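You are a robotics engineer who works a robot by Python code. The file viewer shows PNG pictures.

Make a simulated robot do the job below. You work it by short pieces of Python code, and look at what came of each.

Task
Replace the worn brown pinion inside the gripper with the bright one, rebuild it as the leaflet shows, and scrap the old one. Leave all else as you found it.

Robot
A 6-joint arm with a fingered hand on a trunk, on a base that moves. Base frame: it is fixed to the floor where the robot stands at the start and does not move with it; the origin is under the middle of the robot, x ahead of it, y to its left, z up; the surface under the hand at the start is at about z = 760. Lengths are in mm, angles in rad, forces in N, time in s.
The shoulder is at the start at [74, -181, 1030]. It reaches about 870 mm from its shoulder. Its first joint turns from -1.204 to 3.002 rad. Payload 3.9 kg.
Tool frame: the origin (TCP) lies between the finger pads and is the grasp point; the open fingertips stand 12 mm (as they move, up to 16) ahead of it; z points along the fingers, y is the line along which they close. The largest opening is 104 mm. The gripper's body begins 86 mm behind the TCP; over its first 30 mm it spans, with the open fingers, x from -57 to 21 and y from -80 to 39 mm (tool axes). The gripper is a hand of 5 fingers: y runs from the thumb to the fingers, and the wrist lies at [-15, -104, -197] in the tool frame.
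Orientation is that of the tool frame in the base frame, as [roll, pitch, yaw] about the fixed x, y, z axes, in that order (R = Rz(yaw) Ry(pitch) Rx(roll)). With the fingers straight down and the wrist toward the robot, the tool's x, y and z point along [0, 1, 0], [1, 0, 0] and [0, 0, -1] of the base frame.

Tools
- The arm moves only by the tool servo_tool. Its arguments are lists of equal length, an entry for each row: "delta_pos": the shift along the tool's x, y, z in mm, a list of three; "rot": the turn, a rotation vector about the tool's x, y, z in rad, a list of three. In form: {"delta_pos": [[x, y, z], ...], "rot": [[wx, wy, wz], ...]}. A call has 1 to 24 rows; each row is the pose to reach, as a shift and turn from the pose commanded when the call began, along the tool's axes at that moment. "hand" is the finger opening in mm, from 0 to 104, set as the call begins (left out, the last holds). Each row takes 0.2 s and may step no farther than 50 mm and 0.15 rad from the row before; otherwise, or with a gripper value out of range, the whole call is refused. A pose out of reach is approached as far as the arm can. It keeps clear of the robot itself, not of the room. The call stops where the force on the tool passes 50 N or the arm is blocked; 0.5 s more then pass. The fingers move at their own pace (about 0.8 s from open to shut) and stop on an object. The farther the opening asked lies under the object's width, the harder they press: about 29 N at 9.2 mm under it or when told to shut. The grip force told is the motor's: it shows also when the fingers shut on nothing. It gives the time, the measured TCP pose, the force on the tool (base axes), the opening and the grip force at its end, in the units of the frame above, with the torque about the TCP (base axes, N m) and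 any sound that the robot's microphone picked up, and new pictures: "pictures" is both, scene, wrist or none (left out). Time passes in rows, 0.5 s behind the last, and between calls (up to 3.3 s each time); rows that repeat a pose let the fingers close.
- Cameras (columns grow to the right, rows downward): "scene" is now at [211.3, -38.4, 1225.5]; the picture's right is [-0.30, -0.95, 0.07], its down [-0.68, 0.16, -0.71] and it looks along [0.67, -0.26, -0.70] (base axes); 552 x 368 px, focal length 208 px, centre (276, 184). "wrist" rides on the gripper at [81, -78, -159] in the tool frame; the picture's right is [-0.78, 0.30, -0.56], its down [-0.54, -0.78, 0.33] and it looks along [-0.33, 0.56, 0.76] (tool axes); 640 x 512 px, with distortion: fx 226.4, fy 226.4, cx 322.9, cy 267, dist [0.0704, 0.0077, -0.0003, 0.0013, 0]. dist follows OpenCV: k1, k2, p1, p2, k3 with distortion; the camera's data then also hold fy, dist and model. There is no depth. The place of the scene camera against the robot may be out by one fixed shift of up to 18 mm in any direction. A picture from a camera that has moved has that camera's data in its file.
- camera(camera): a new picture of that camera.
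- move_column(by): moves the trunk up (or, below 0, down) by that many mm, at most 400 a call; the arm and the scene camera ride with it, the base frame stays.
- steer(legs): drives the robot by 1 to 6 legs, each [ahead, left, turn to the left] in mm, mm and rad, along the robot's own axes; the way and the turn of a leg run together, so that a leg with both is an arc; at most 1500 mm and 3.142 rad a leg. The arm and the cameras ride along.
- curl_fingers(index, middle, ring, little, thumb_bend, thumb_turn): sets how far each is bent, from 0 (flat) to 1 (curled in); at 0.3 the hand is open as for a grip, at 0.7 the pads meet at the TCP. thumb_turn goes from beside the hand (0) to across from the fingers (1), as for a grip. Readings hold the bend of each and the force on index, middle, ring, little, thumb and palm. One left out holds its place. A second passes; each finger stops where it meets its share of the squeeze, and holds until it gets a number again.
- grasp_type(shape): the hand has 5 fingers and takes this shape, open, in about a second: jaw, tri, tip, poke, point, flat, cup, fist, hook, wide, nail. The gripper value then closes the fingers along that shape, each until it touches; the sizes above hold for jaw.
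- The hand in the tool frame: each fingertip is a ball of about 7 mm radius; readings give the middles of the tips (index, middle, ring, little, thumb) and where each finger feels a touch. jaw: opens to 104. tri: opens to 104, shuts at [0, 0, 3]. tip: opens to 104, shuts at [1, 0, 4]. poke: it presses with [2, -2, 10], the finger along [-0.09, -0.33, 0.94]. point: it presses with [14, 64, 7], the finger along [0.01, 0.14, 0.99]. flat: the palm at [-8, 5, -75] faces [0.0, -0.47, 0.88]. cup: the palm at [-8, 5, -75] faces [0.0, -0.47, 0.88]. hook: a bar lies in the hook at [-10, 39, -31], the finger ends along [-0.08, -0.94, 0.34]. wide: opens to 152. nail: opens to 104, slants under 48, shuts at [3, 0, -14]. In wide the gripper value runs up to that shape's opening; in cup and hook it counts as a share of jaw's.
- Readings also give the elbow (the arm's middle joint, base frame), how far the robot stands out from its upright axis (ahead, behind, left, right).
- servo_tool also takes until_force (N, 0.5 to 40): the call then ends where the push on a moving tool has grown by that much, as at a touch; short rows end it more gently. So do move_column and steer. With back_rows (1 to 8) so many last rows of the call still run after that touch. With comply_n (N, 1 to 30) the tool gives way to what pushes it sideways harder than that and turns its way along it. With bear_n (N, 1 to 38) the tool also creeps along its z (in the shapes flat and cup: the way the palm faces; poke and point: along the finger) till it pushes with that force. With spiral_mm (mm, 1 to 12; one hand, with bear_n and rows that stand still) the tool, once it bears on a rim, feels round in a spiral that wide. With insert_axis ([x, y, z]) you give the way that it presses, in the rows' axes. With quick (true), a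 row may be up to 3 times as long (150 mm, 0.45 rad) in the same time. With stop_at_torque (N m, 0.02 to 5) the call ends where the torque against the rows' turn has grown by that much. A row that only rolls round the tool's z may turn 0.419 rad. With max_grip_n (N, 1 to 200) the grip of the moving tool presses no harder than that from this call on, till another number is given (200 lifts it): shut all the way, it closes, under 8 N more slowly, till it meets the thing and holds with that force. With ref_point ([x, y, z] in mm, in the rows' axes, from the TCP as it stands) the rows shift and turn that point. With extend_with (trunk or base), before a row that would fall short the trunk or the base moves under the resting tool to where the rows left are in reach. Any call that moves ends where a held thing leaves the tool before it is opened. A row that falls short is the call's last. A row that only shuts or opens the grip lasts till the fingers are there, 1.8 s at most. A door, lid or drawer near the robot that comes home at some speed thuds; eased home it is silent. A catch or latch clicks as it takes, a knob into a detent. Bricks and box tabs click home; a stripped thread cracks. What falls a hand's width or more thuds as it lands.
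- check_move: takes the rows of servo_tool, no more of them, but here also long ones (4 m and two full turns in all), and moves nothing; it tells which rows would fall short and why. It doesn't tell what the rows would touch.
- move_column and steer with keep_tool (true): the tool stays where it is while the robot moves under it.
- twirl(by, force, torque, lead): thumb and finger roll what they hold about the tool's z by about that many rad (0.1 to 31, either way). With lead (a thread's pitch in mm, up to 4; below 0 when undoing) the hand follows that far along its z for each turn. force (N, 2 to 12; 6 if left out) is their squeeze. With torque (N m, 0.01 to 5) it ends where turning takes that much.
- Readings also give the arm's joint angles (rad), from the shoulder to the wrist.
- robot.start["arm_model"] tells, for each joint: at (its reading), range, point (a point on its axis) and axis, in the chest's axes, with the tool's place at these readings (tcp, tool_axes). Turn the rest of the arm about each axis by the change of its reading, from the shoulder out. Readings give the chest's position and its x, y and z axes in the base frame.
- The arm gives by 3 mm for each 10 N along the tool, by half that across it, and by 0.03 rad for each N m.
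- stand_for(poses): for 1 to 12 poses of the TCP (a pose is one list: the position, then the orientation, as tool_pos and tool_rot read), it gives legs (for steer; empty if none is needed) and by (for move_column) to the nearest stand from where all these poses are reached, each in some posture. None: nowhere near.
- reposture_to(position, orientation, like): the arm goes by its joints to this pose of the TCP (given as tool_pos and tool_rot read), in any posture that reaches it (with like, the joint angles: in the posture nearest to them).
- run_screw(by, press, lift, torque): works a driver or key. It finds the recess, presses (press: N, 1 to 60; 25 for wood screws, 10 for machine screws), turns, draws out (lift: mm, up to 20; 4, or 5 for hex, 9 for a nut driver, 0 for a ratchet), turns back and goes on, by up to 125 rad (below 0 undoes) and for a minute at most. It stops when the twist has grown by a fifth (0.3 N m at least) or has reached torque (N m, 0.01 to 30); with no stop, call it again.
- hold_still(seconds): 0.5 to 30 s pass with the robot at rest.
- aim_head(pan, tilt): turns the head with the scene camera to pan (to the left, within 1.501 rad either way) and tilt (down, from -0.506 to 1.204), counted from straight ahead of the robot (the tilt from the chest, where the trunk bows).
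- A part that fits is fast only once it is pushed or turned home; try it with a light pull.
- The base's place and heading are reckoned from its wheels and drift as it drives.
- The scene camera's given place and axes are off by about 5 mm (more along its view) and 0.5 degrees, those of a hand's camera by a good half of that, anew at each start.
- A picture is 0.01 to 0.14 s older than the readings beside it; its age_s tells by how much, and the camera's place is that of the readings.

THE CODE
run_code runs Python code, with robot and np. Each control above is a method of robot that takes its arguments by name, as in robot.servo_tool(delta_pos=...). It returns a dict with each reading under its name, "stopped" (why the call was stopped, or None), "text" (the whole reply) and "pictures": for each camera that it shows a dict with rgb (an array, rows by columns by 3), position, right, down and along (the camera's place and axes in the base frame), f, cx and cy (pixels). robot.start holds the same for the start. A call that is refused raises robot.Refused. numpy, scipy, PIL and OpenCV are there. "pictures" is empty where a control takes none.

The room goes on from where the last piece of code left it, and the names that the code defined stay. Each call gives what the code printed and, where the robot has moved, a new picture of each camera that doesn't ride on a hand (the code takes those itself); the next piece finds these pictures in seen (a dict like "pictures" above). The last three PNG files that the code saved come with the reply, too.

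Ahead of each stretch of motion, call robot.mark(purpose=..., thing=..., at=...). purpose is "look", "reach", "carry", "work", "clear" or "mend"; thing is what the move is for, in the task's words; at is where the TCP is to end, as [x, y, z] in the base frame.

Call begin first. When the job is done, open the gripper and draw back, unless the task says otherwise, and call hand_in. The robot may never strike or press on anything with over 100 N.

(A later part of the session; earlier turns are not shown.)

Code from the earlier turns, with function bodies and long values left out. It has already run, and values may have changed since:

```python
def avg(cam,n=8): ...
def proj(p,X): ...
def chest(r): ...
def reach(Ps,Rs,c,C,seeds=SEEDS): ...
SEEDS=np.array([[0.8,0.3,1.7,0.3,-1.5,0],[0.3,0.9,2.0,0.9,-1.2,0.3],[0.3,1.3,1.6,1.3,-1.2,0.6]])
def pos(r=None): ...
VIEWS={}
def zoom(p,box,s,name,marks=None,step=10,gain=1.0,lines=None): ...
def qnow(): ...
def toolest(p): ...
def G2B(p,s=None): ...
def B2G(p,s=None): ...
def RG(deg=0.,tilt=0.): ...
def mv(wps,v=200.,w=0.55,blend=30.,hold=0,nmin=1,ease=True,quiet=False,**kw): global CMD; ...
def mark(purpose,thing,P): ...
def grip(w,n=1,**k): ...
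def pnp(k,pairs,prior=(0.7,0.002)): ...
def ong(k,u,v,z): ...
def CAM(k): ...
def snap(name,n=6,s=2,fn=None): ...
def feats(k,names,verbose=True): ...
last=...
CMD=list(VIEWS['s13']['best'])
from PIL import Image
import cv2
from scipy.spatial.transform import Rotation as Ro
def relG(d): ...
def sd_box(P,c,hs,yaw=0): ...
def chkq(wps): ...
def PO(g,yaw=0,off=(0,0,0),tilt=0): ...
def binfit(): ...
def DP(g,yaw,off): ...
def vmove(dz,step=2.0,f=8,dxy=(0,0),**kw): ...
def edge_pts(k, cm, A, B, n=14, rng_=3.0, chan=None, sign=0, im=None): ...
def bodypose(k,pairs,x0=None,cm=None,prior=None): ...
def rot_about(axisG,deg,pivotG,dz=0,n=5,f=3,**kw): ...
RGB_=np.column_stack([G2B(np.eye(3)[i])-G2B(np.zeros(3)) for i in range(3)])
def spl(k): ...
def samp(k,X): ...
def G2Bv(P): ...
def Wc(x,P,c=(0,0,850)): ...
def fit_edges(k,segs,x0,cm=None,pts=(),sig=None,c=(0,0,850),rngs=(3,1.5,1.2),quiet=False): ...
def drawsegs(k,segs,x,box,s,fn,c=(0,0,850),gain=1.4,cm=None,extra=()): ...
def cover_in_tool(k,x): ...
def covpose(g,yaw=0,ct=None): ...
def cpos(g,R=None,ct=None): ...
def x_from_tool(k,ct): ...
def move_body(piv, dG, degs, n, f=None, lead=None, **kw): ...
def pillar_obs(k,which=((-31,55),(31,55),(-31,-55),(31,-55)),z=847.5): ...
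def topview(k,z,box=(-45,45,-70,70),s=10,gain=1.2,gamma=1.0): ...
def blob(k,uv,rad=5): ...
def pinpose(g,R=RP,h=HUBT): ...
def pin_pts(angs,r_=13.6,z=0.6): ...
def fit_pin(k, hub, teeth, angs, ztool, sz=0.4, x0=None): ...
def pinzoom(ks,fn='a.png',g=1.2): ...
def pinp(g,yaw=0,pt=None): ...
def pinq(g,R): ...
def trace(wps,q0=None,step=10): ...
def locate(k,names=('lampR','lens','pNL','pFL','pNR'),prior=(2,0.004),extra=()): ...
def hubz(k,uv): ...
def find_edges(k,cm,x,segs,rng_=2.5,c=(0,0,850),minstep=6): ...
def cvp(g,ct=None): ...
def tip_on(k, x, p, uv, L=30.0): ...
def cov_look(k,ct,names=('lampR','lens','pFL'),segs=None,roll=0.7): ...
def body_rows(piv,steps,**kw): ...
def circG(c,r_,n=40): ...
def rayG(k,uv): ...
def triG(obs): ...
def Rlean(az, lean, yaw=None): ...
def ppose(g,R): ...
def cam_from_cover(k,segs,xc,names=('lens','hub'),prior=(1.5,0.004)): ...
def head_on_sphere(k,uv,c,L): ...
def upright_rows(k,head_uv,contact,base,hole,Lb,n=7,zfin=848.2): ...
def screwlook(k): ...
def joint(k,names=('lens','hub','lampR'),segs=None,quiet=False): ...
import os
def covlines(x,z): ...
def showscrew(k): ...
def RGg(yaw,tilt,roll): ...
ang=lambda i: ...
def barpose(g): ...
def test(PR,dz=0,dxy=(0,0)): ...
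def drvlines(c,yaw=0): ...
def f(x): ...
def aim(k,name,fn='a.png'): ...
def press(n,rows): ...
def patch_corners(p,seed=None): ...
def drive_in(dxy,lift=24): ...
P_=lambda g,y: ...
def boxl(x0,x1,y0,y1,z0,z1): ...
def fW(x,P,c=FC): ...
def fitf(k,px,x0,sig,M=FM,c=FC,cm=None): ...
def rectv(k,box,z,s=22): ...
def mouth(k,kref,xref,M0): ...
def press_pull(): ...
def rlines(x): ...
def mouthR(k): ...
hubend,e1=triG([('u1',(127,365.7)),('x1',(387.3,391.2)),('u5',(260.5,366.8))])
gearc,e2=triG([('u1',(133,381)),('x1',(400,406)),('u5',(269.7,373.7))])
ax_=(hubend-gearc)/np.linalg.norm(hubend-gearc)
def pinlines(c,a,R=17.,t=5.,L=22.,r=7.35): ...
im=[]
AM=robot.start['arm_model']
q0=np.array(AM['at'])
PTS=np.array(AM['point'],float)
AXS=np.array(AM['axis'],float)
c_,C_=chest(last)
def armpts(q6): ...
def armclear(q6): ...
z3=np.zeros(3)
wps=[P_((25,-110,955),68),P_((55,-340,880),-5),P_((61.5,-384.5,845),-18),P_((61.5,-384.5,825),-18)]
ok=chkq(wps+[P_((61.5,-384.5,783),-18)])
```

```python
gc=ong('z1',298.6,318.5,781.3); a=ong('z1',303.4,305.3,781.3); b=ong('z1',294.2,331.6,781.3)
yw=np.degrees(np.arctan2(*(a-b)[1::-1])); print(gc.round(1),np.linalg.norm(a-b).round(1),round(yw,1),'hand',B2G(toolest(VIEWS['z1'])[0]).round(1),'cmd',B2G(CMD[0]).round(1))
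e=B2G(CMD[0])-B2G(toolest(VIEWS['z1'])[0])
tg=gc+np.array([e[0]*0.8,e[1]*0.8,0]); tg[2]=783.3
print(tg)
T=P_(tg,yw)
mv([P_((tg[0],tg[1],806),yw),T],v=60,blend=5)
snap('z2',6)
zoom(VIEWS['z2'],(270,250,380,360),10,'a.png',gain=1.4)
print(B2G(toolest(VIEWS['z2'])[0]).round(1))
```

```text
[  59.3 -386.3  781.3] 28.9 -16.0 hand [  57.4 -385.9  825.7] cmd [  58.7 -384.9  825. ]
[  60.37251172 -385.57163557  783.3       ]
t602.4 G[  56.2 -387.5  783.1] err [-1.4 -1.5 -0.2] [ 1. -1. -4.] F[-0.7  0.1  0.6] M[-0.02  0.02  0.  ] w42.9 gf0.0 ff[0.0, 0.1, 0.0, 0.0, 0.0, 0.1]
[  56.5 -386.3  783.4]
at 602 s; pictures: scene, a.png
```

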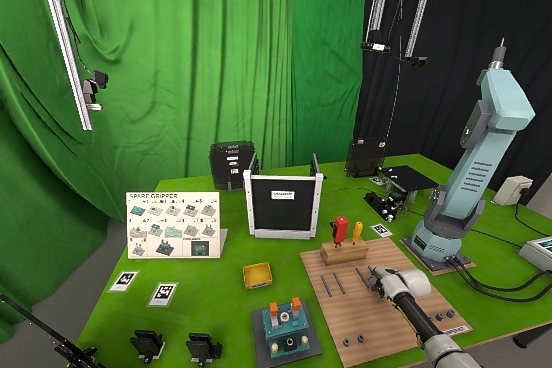

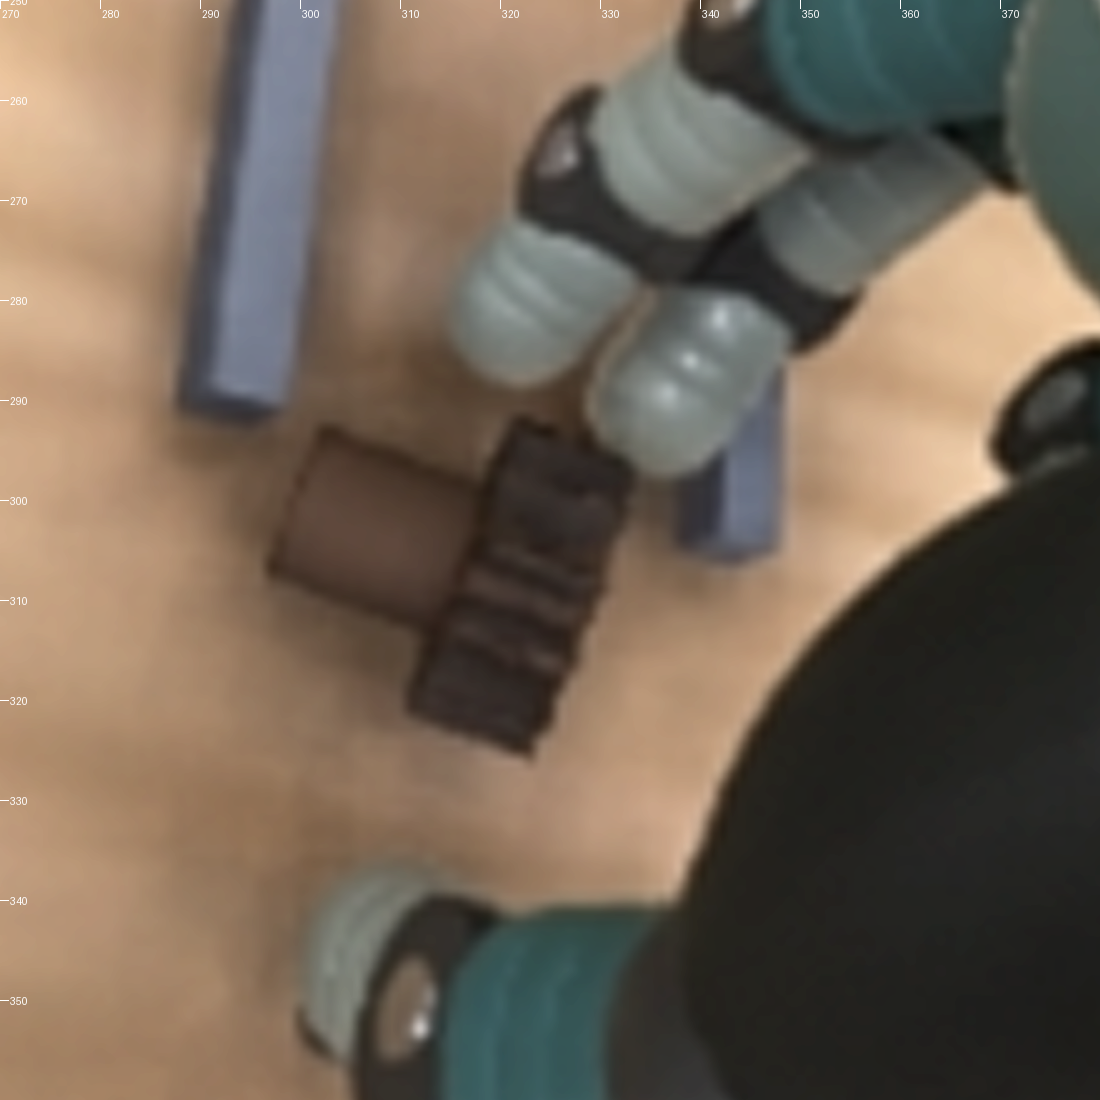

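```python
Pt,Rt=toolest(VIEWS['z2']); gc2=ong('z2',322,308.8,781.3); ot=Rt.T@(G2B(gc2)-Pt); print(ot.round(1))
dd=RGB_.T@(Rt@np.array([ot[0],ot[1],0]))
vmove(0.01,0.005,0,dxy=(dd[0],dd[1]),hand=0,max_grip_n=6)
if last['grasp_force']<4.5: grip(0,max_grip_n=6)
print(last.get('touch'),last['fingertips'])
snap('z3',4)
mark('carry','worn brown pinion to the scrap bin',G2Bv(np.array([213,56,790.])))
if last['grip_width']>15:
    vmove(16,5.4,0); print(last.get('touch'))
    snap('z4',4)
    a=zoom(VIEWS['z3'],(280,260,370,350),7,None,gain=1.4); b=zoom(VIEWS['z4'],(280,260,370,350),7,None,gain=1.4)
    Image.fromarray(np.hstack([np.array(a),np.array(b)])).save('a.png')
```

```text
[0.6 3.4 2.1]
t603.2 G[  61.3 -387.9  782.8] err [ 0.3 -1.6 -0.5] [ 1. -1. -4.] F[-0.5 -0.8 -0.1] M[-0.02  0.01 -0.03] w24.1 gf0.0 ff[0.4, 0.4, 0.0, 0.1, 0.7, 0.0]
   extra: {'touch': [[8.0, 12.5, 0.8], [-4.9, 13.0, 1.8], None, None, [0.9, -14.3, 2.5]]}
t604.0 G[  61.1 -388.   782.7] err [ 0.1 -1.7 -0.6] [ 1. -1. -4.] F[ 0.4 -0.3 -1.3] M[ 0.    0.   -0.01] w20.3 gf5.8 ff[4.3, 2.4, 0.0, 0.1, 4.9, 0.0]
   extra: {'mean force': [0.04, 0.03, -0.11], 'touch': [[6.7, 14.1, 4.5], [-4.7, 13.9, 3.2], None, None, [1.1, -12.7, 1.1]]}
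   tips [9.0, 18.8, 3.8] [-9.1, 15.6, 3.8] [-0.1, -17.7, 3.0]
[[6.7, 14.1, 4.5], [-4.7, 13.9, 3.2], None, None, [1.1, -12.7, 1.1]] [[9.0, 18.8, 3.8], [-9.1, 15.6, 3.8], [-25.5, -6.7, -59.1], [-35.5, -8.1, -65.2], [-0.1, -17.7, 3.0]]
t605.0 G[  59.8 -387.4  799. ] err [-1.2 -1.1 -0.3] [-1. -0. -4.] F[ 0.4  0.2 -1.1] M[0.02 0.02 0.02] w19.7 gf5.7 ff[4.4, 1.6, 0.0, 0.1, 5.2, 0.0]
   extra: {'touch': [[8.3, 12.7, 1.9], [-5.3, 10.8, 3.3], None, None, [1.2, -12.1, 1.1]]}
[[8.3, 12.7, 1.9], [-5.3, 10.8, 3.3], None, None, [1.2, -12.1, 1.1]]
at 605 s; pictures: scene, a.png
```

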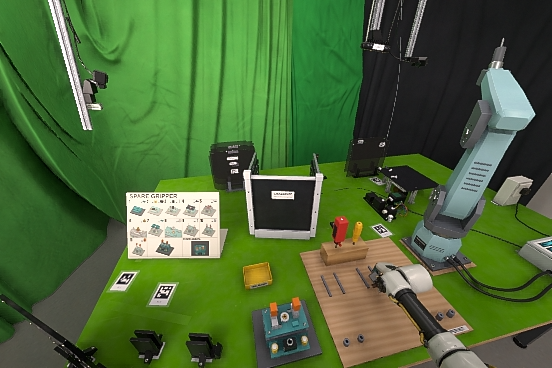

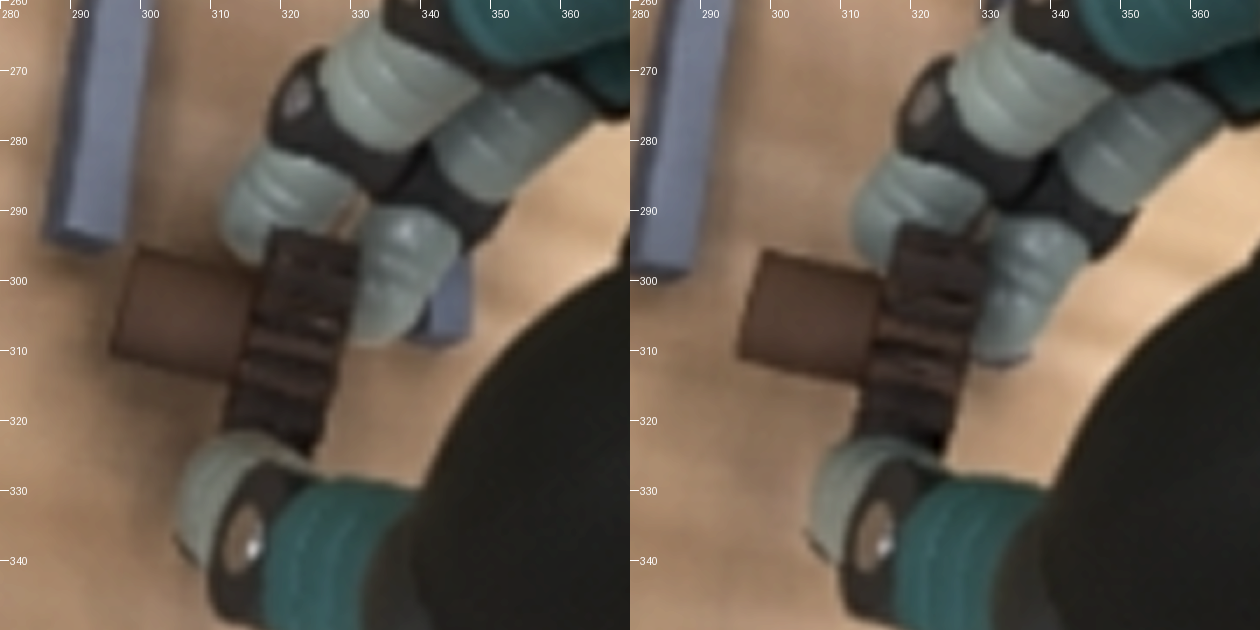

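```python
wps=[P_((85,-340,818),-12),P_((150,-150,826),2),P_((205,35,832),17),P_((213,55,822),18),P_((213,55,800),18)]
ok=chkq(wps+[P_((213,55,783),18)]); print(ok)
tr=trace(wps,step=30); print([round(armclear(t[3:9])[0]) for t in tr])
if ok[0] and min(armclear(t[3:9])[0] for t in tr)>70:
    mv(wps,v=130,w=0.5,blend=25)
    print(last.get('touch'))
    snap('z5',6)
    zoom(VIEWS['z5'],(220,220,420,400),5,'a.png',gain=1.2)
```

```text
(True, '')
[304, 289, 270, 251, 232, 214, 196, 178, 161, 146, 133, 121, 113, 106, 103, 103, 106, 110, 107, 92]
t609.7 G[211.   52.6 800. ] err [-2.3 -0.8  0. ] [-1.  3. -7.] F[ 0.7 -0.1 -0.3] M[-0.07 -0.02  0.03] w19.4 gf6.1 ff[4.5, 1.3, 0.0, 0.0, 5.0, 0.0]
   extra: {'touch': [[7.0, 12.9, 2.1], [-4.6, 11.0, 3.0], None, None, [1.4, -12.6, 0.8]]}
[[7.0, 12.9, 2.1], [-4.6, 11.0, 3.0], None, None, [1.4, -12.6, 0.8]]
at 610 s; pictures: scene, a.png
```

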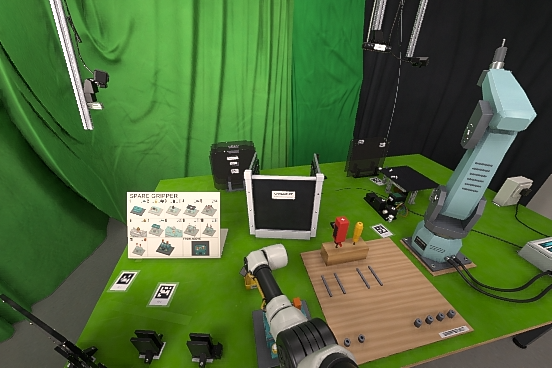

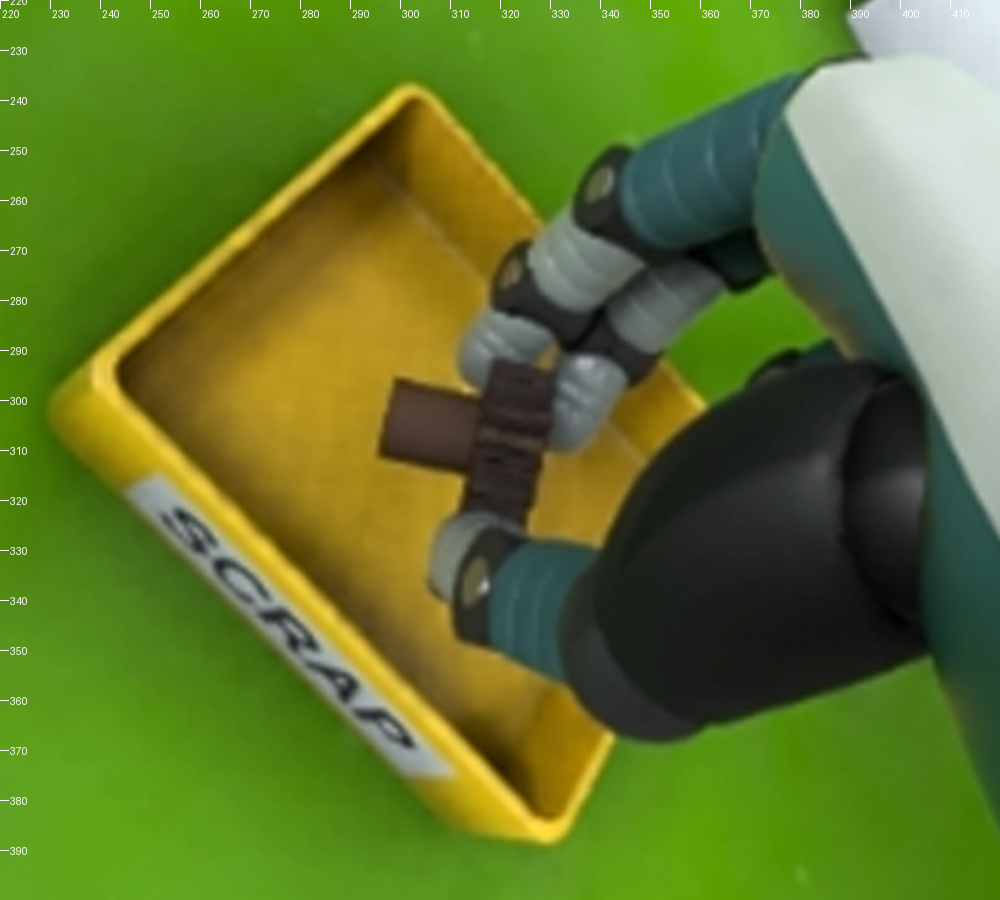

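```python
mark('carry','worn brown pinion to the scrap bin',CMD[0]+np.array([0,0,-19]))
r=vmove(-19,4,3,dxy=(1.5,1.5))
wps=[P_((212,54,860),18),P_((190,-10,960),12),P_((120,-150,1010),5)]
mark('clear','worn brown pinion',wps[-1][0])
z3=np.zeros(3)
r=body_rows(B2G(CMD[0]),[(np.array([0,0,z]),z3) for z in (0,0,1,8,25,50,72)],hand=38)
snap('z6',6)
zoom(VIEWS['z6'],(220,240,400,400),6,'a.png',gain=1.2)
wps=wps[1:]; print(chkq(wps)); tr=trace(wps,step=30); print([round(armclear(t[3:9])[0]) for t in tr])
```

```text
t611.3 G[215.5  54.3 781.2] err [ 0.6 -0.6  0.2] [-1.  3. -7.] F[ 0.8  0.1 -0.8] M[-0.04  0.02 -0.01] w19.4 gf5.9 ff[4.6, 1.2, 0.1, 0.0, 5.0, 0.1]
   extra: {'touch': [[7.7, 12.7, 2.0], [-5.0, 10.9, 3.3], None, None, [1.2, -12.4, 1.1]]}
t614.2 G[217.5  53.3 853.5] err [ 2.7 -1.7  0.5] [-1.  3. -7.] F[-0.2  0.3 -0.1] M[-0.02  0.02  0.05] w37.3 gf0.1 ff[0.0, 0.0, 0.0, 0.1, 0.0, 0.0]
(True, '')
[146, 158, 171, 183, 186, 194, 208, 228, 254]
at 614 s; pictures: scene, a.png
```

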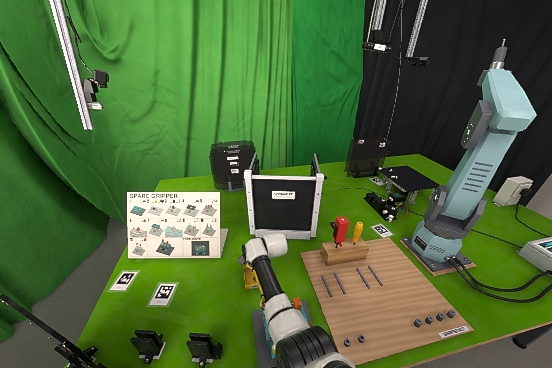

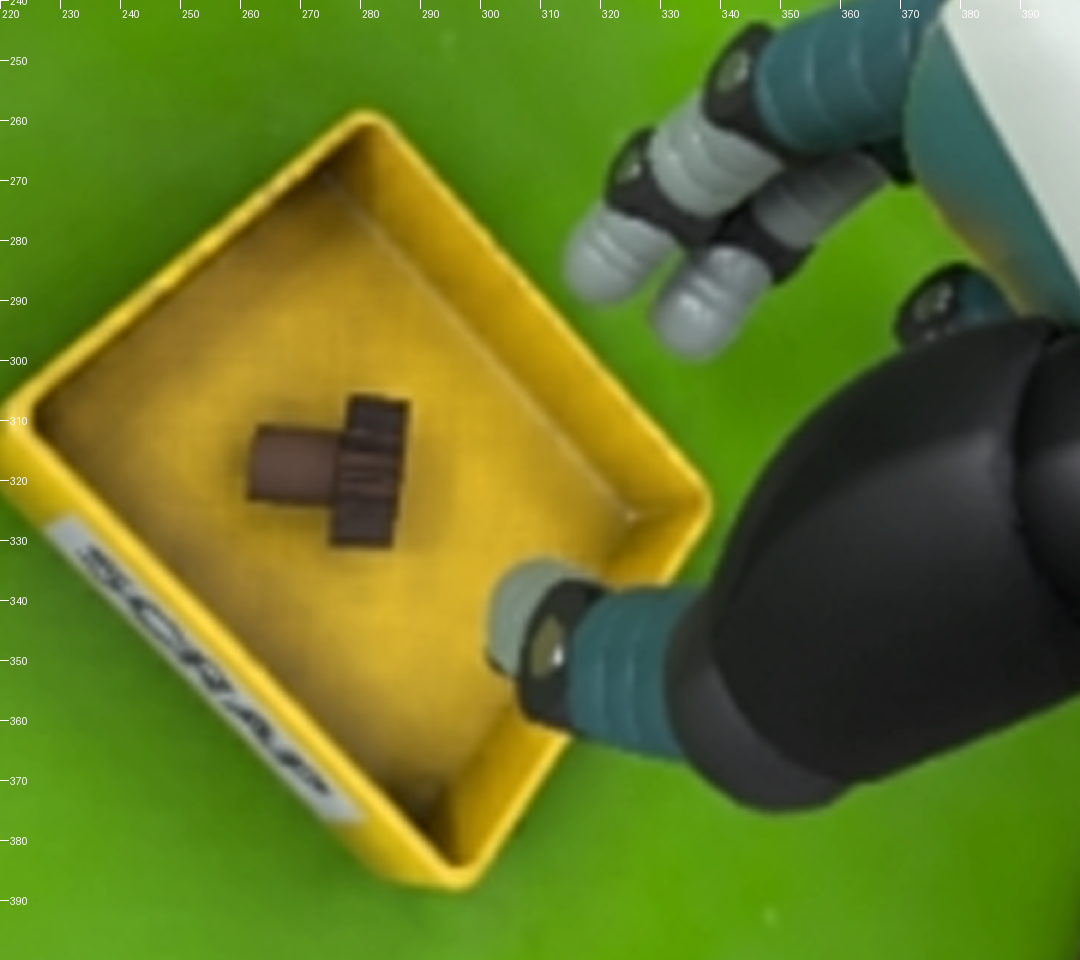

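```python
wps=[P_((185,-20,955),20),P_((50,-190,985),35)]
ok=chkq(wps); print(ok); tr=trace(wps,step=30); print([round(armclear(t[3:9])[0]) for t in tr])
if ok[0]:
    mark('clear','the rebuilt gripper',wps[-1][0])
    mv(wps,v=200,w=0.5,blend=40,hand=104)
snap('end',10)
zoom(VIEWS['end'],(0,0,640,512),2,'b.png',step=50)
u=proj(CAM('end'),G2B(np.array([0,0,870.])))[0].round()
zoom(VIEWS['end'],(u[0]-70,u[1]-60,u[0]+70,u[1]+60),8,'a.png',gain=1.1)
Ss=avg('scene'); zoom(Ss,(220,190,480,368),5,'c.png',step=50)
```

```text
(True, '')
[145, 156, 168, 179, 183, 193, 208, 228, 253, 281, 308, 332]
t616.6 G[  47.8 -190.8  984.8] err [-0.9 -0.5 -0.2] [-0. -7.  1.] F[0.2 1.4 0.9] M[-0.02 -0.01  0.02] w97.2 gf0.0 ff[0.0, 0.0, 0.0, 0.1, 0.0, 0.1]
at 620 s; pictures: scene, b.png, a.png, c.png
```

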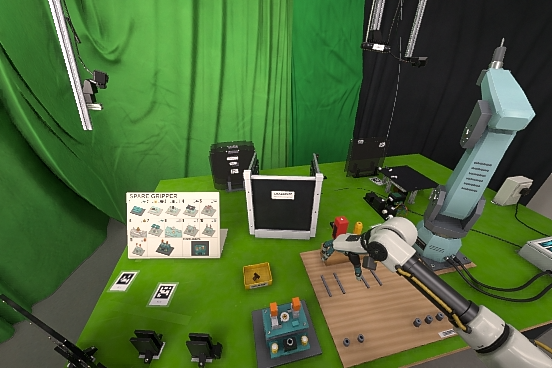

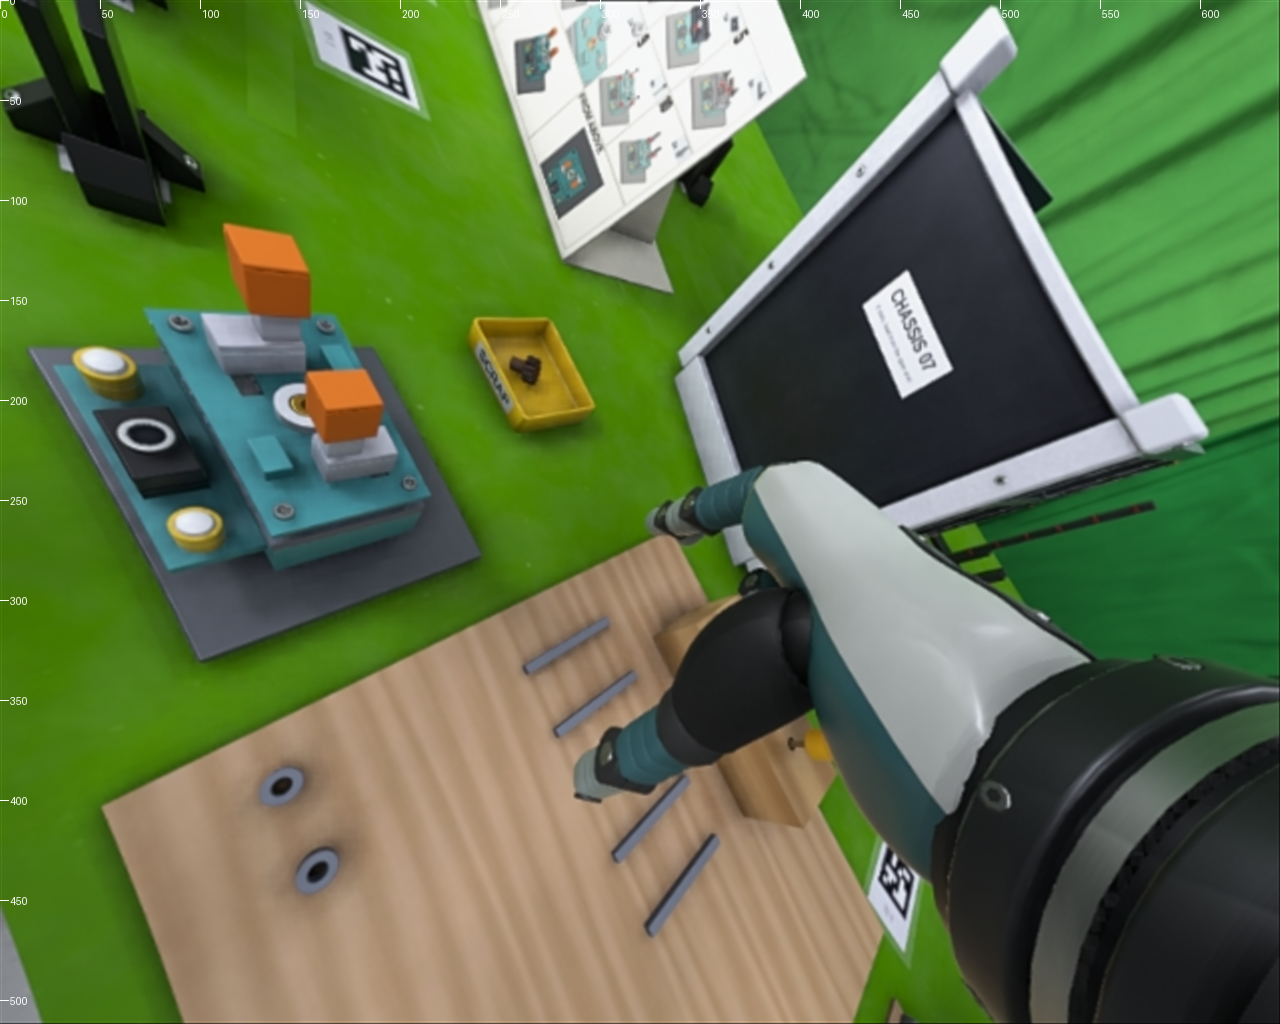

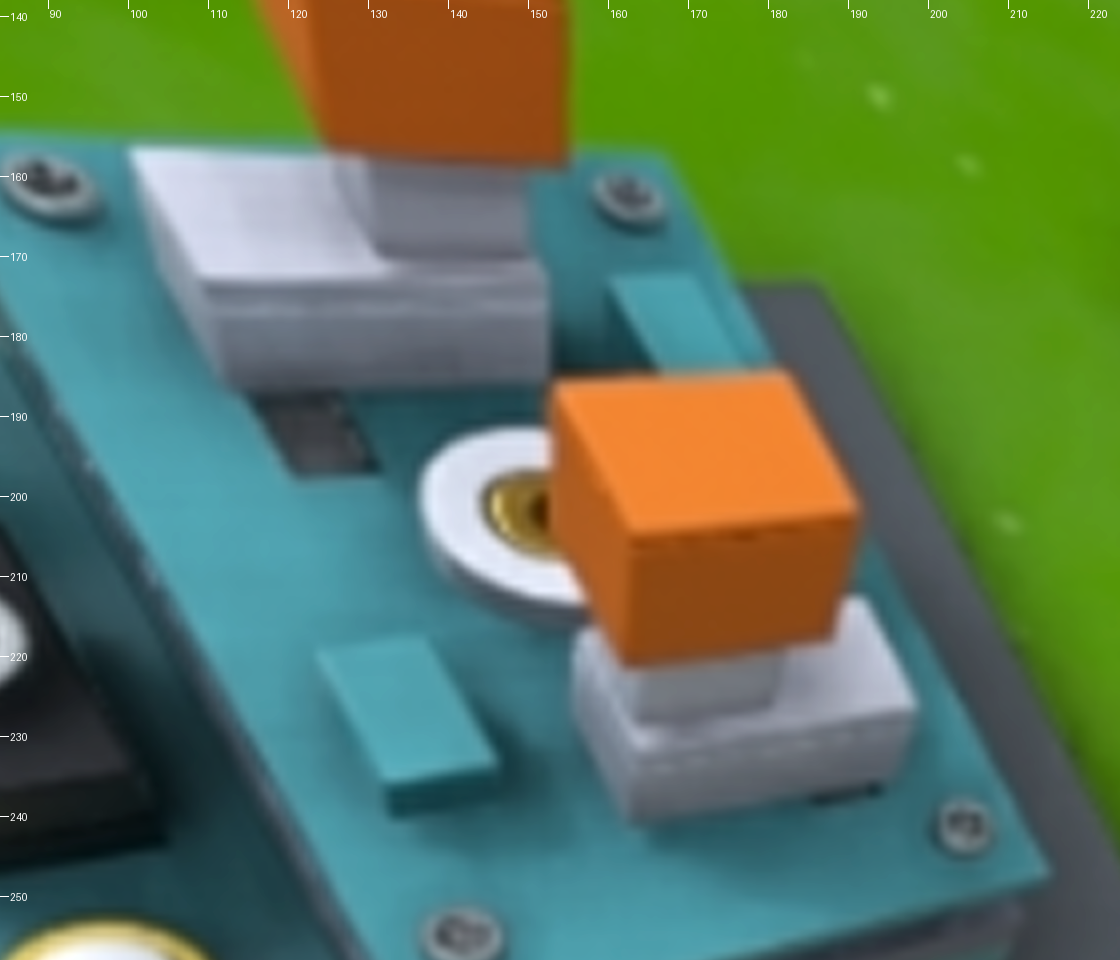

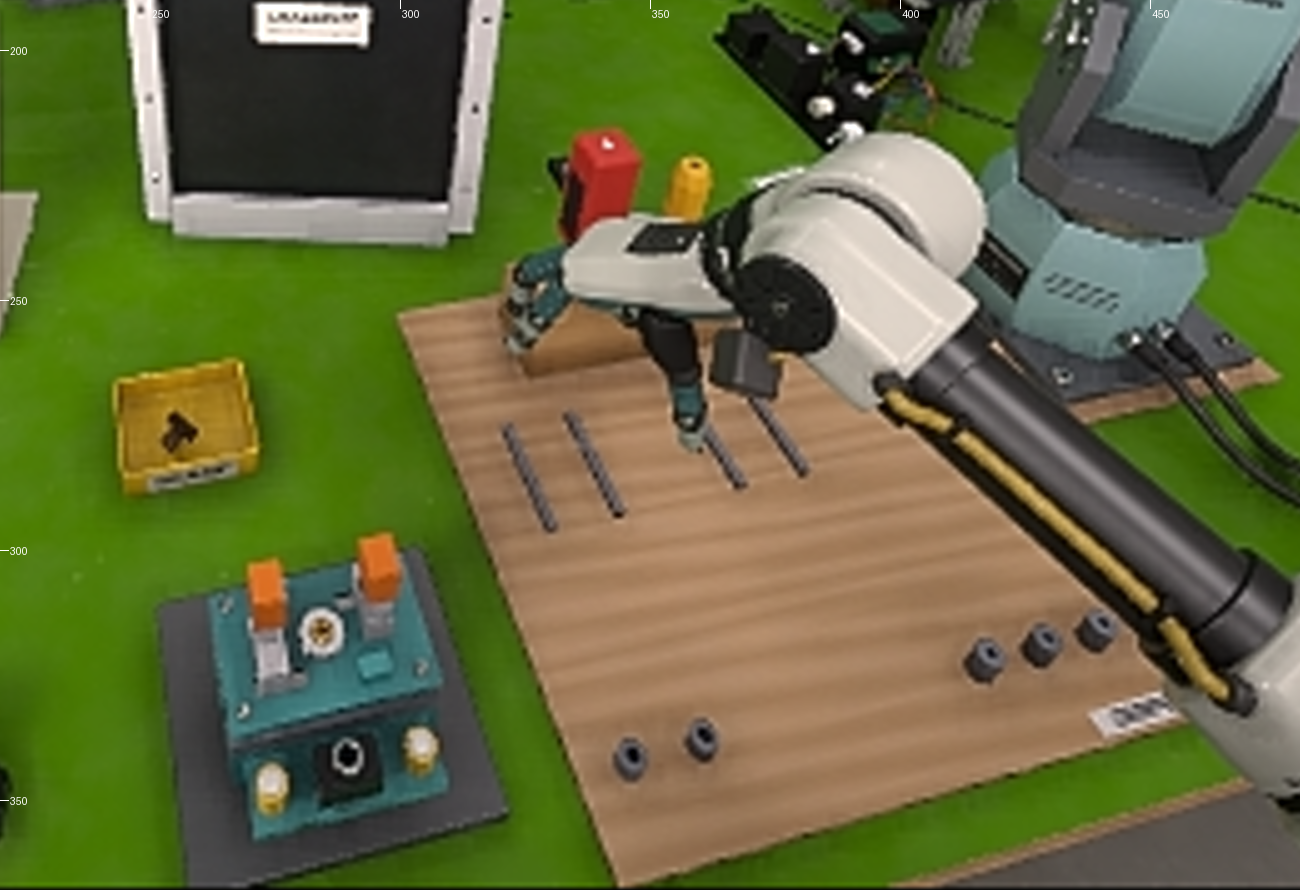

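```python
k='end'; pnp(k,feats(k,('lens','lampR','lampL','hub'),False),prior=(1.0,0.003)); cm=CAM(k)
LL=[[G2B(np.array(p,float)) for p in l] for l in boxl(-25.7,9.3,25.9,44,853.7,877.5)+boxl(-11.3,11.3,26.2,44.3,900.7,930.4)]
zoom(VIEWS[k],(70,100,230,290),6,'a.png',lines=[proj(cm,l) for l in LL+rlines(np.zeros(6))],marks=proj(cm,[G2B(np.array([a,b,855.7])) for a in (31,-31) for b in (55,-55)]),gain=1.1)
s0=robot.start['pictures']['scene']['rgb']
Image.fromarray(np.vstack([cv2.resize(np.clip(s0,0,255).astype(np.uint8),None,fx=2,fy=2,interpolation=cv2.INTER_CUBIC),cv2.resize(np.clip(Ss['rgb'],0,255).astype(np.uint8),None,fx=2,fy=2,interpolation=cv2.INTER_CUBIC)])).save('b.png')
```

```text
end d [ 0.44 -0.34  0.65] [-0.6 -0.2  0.6] res 0.47 G [  48.54 -191.16  985.44]
at 620 s; pictures: a.png, b.png
```

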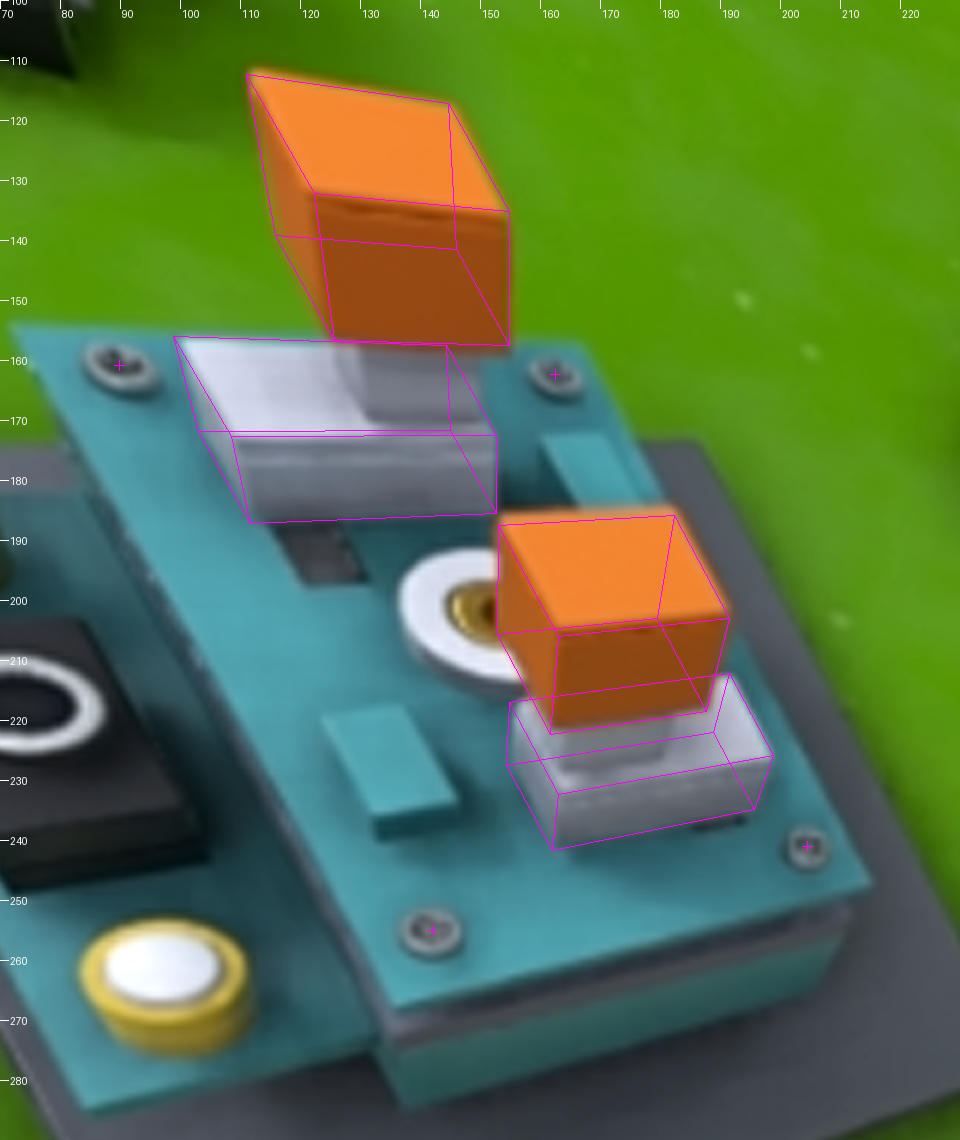

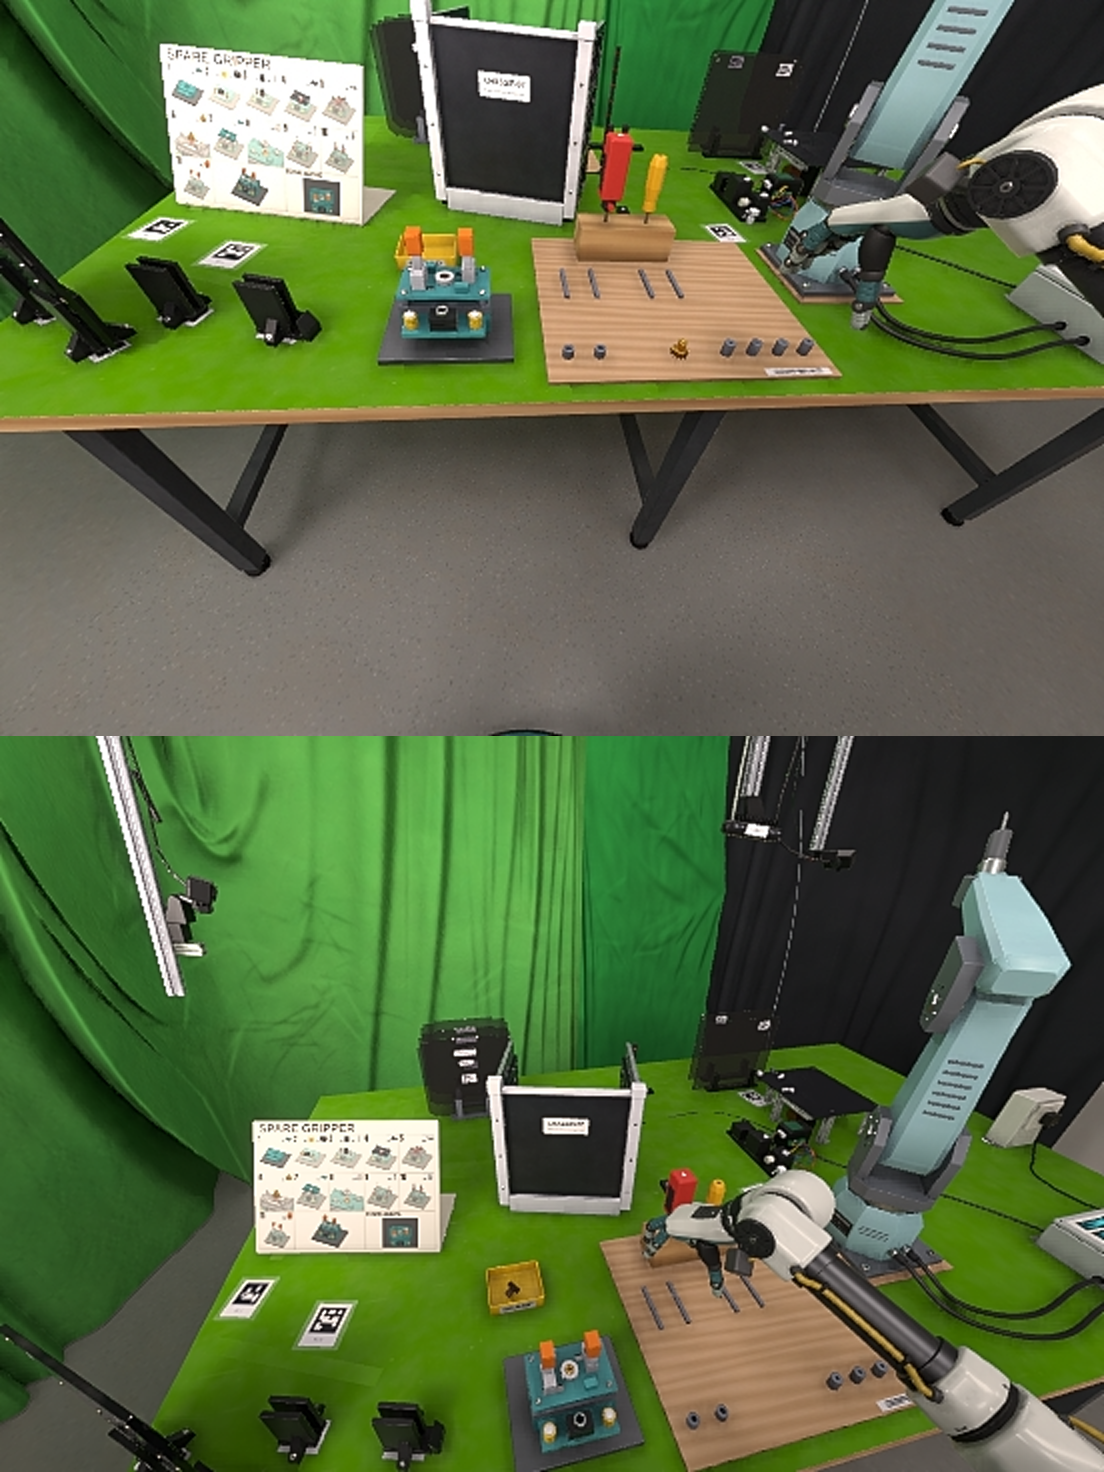

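Request:
hand_in()

```text
Handed in.
```

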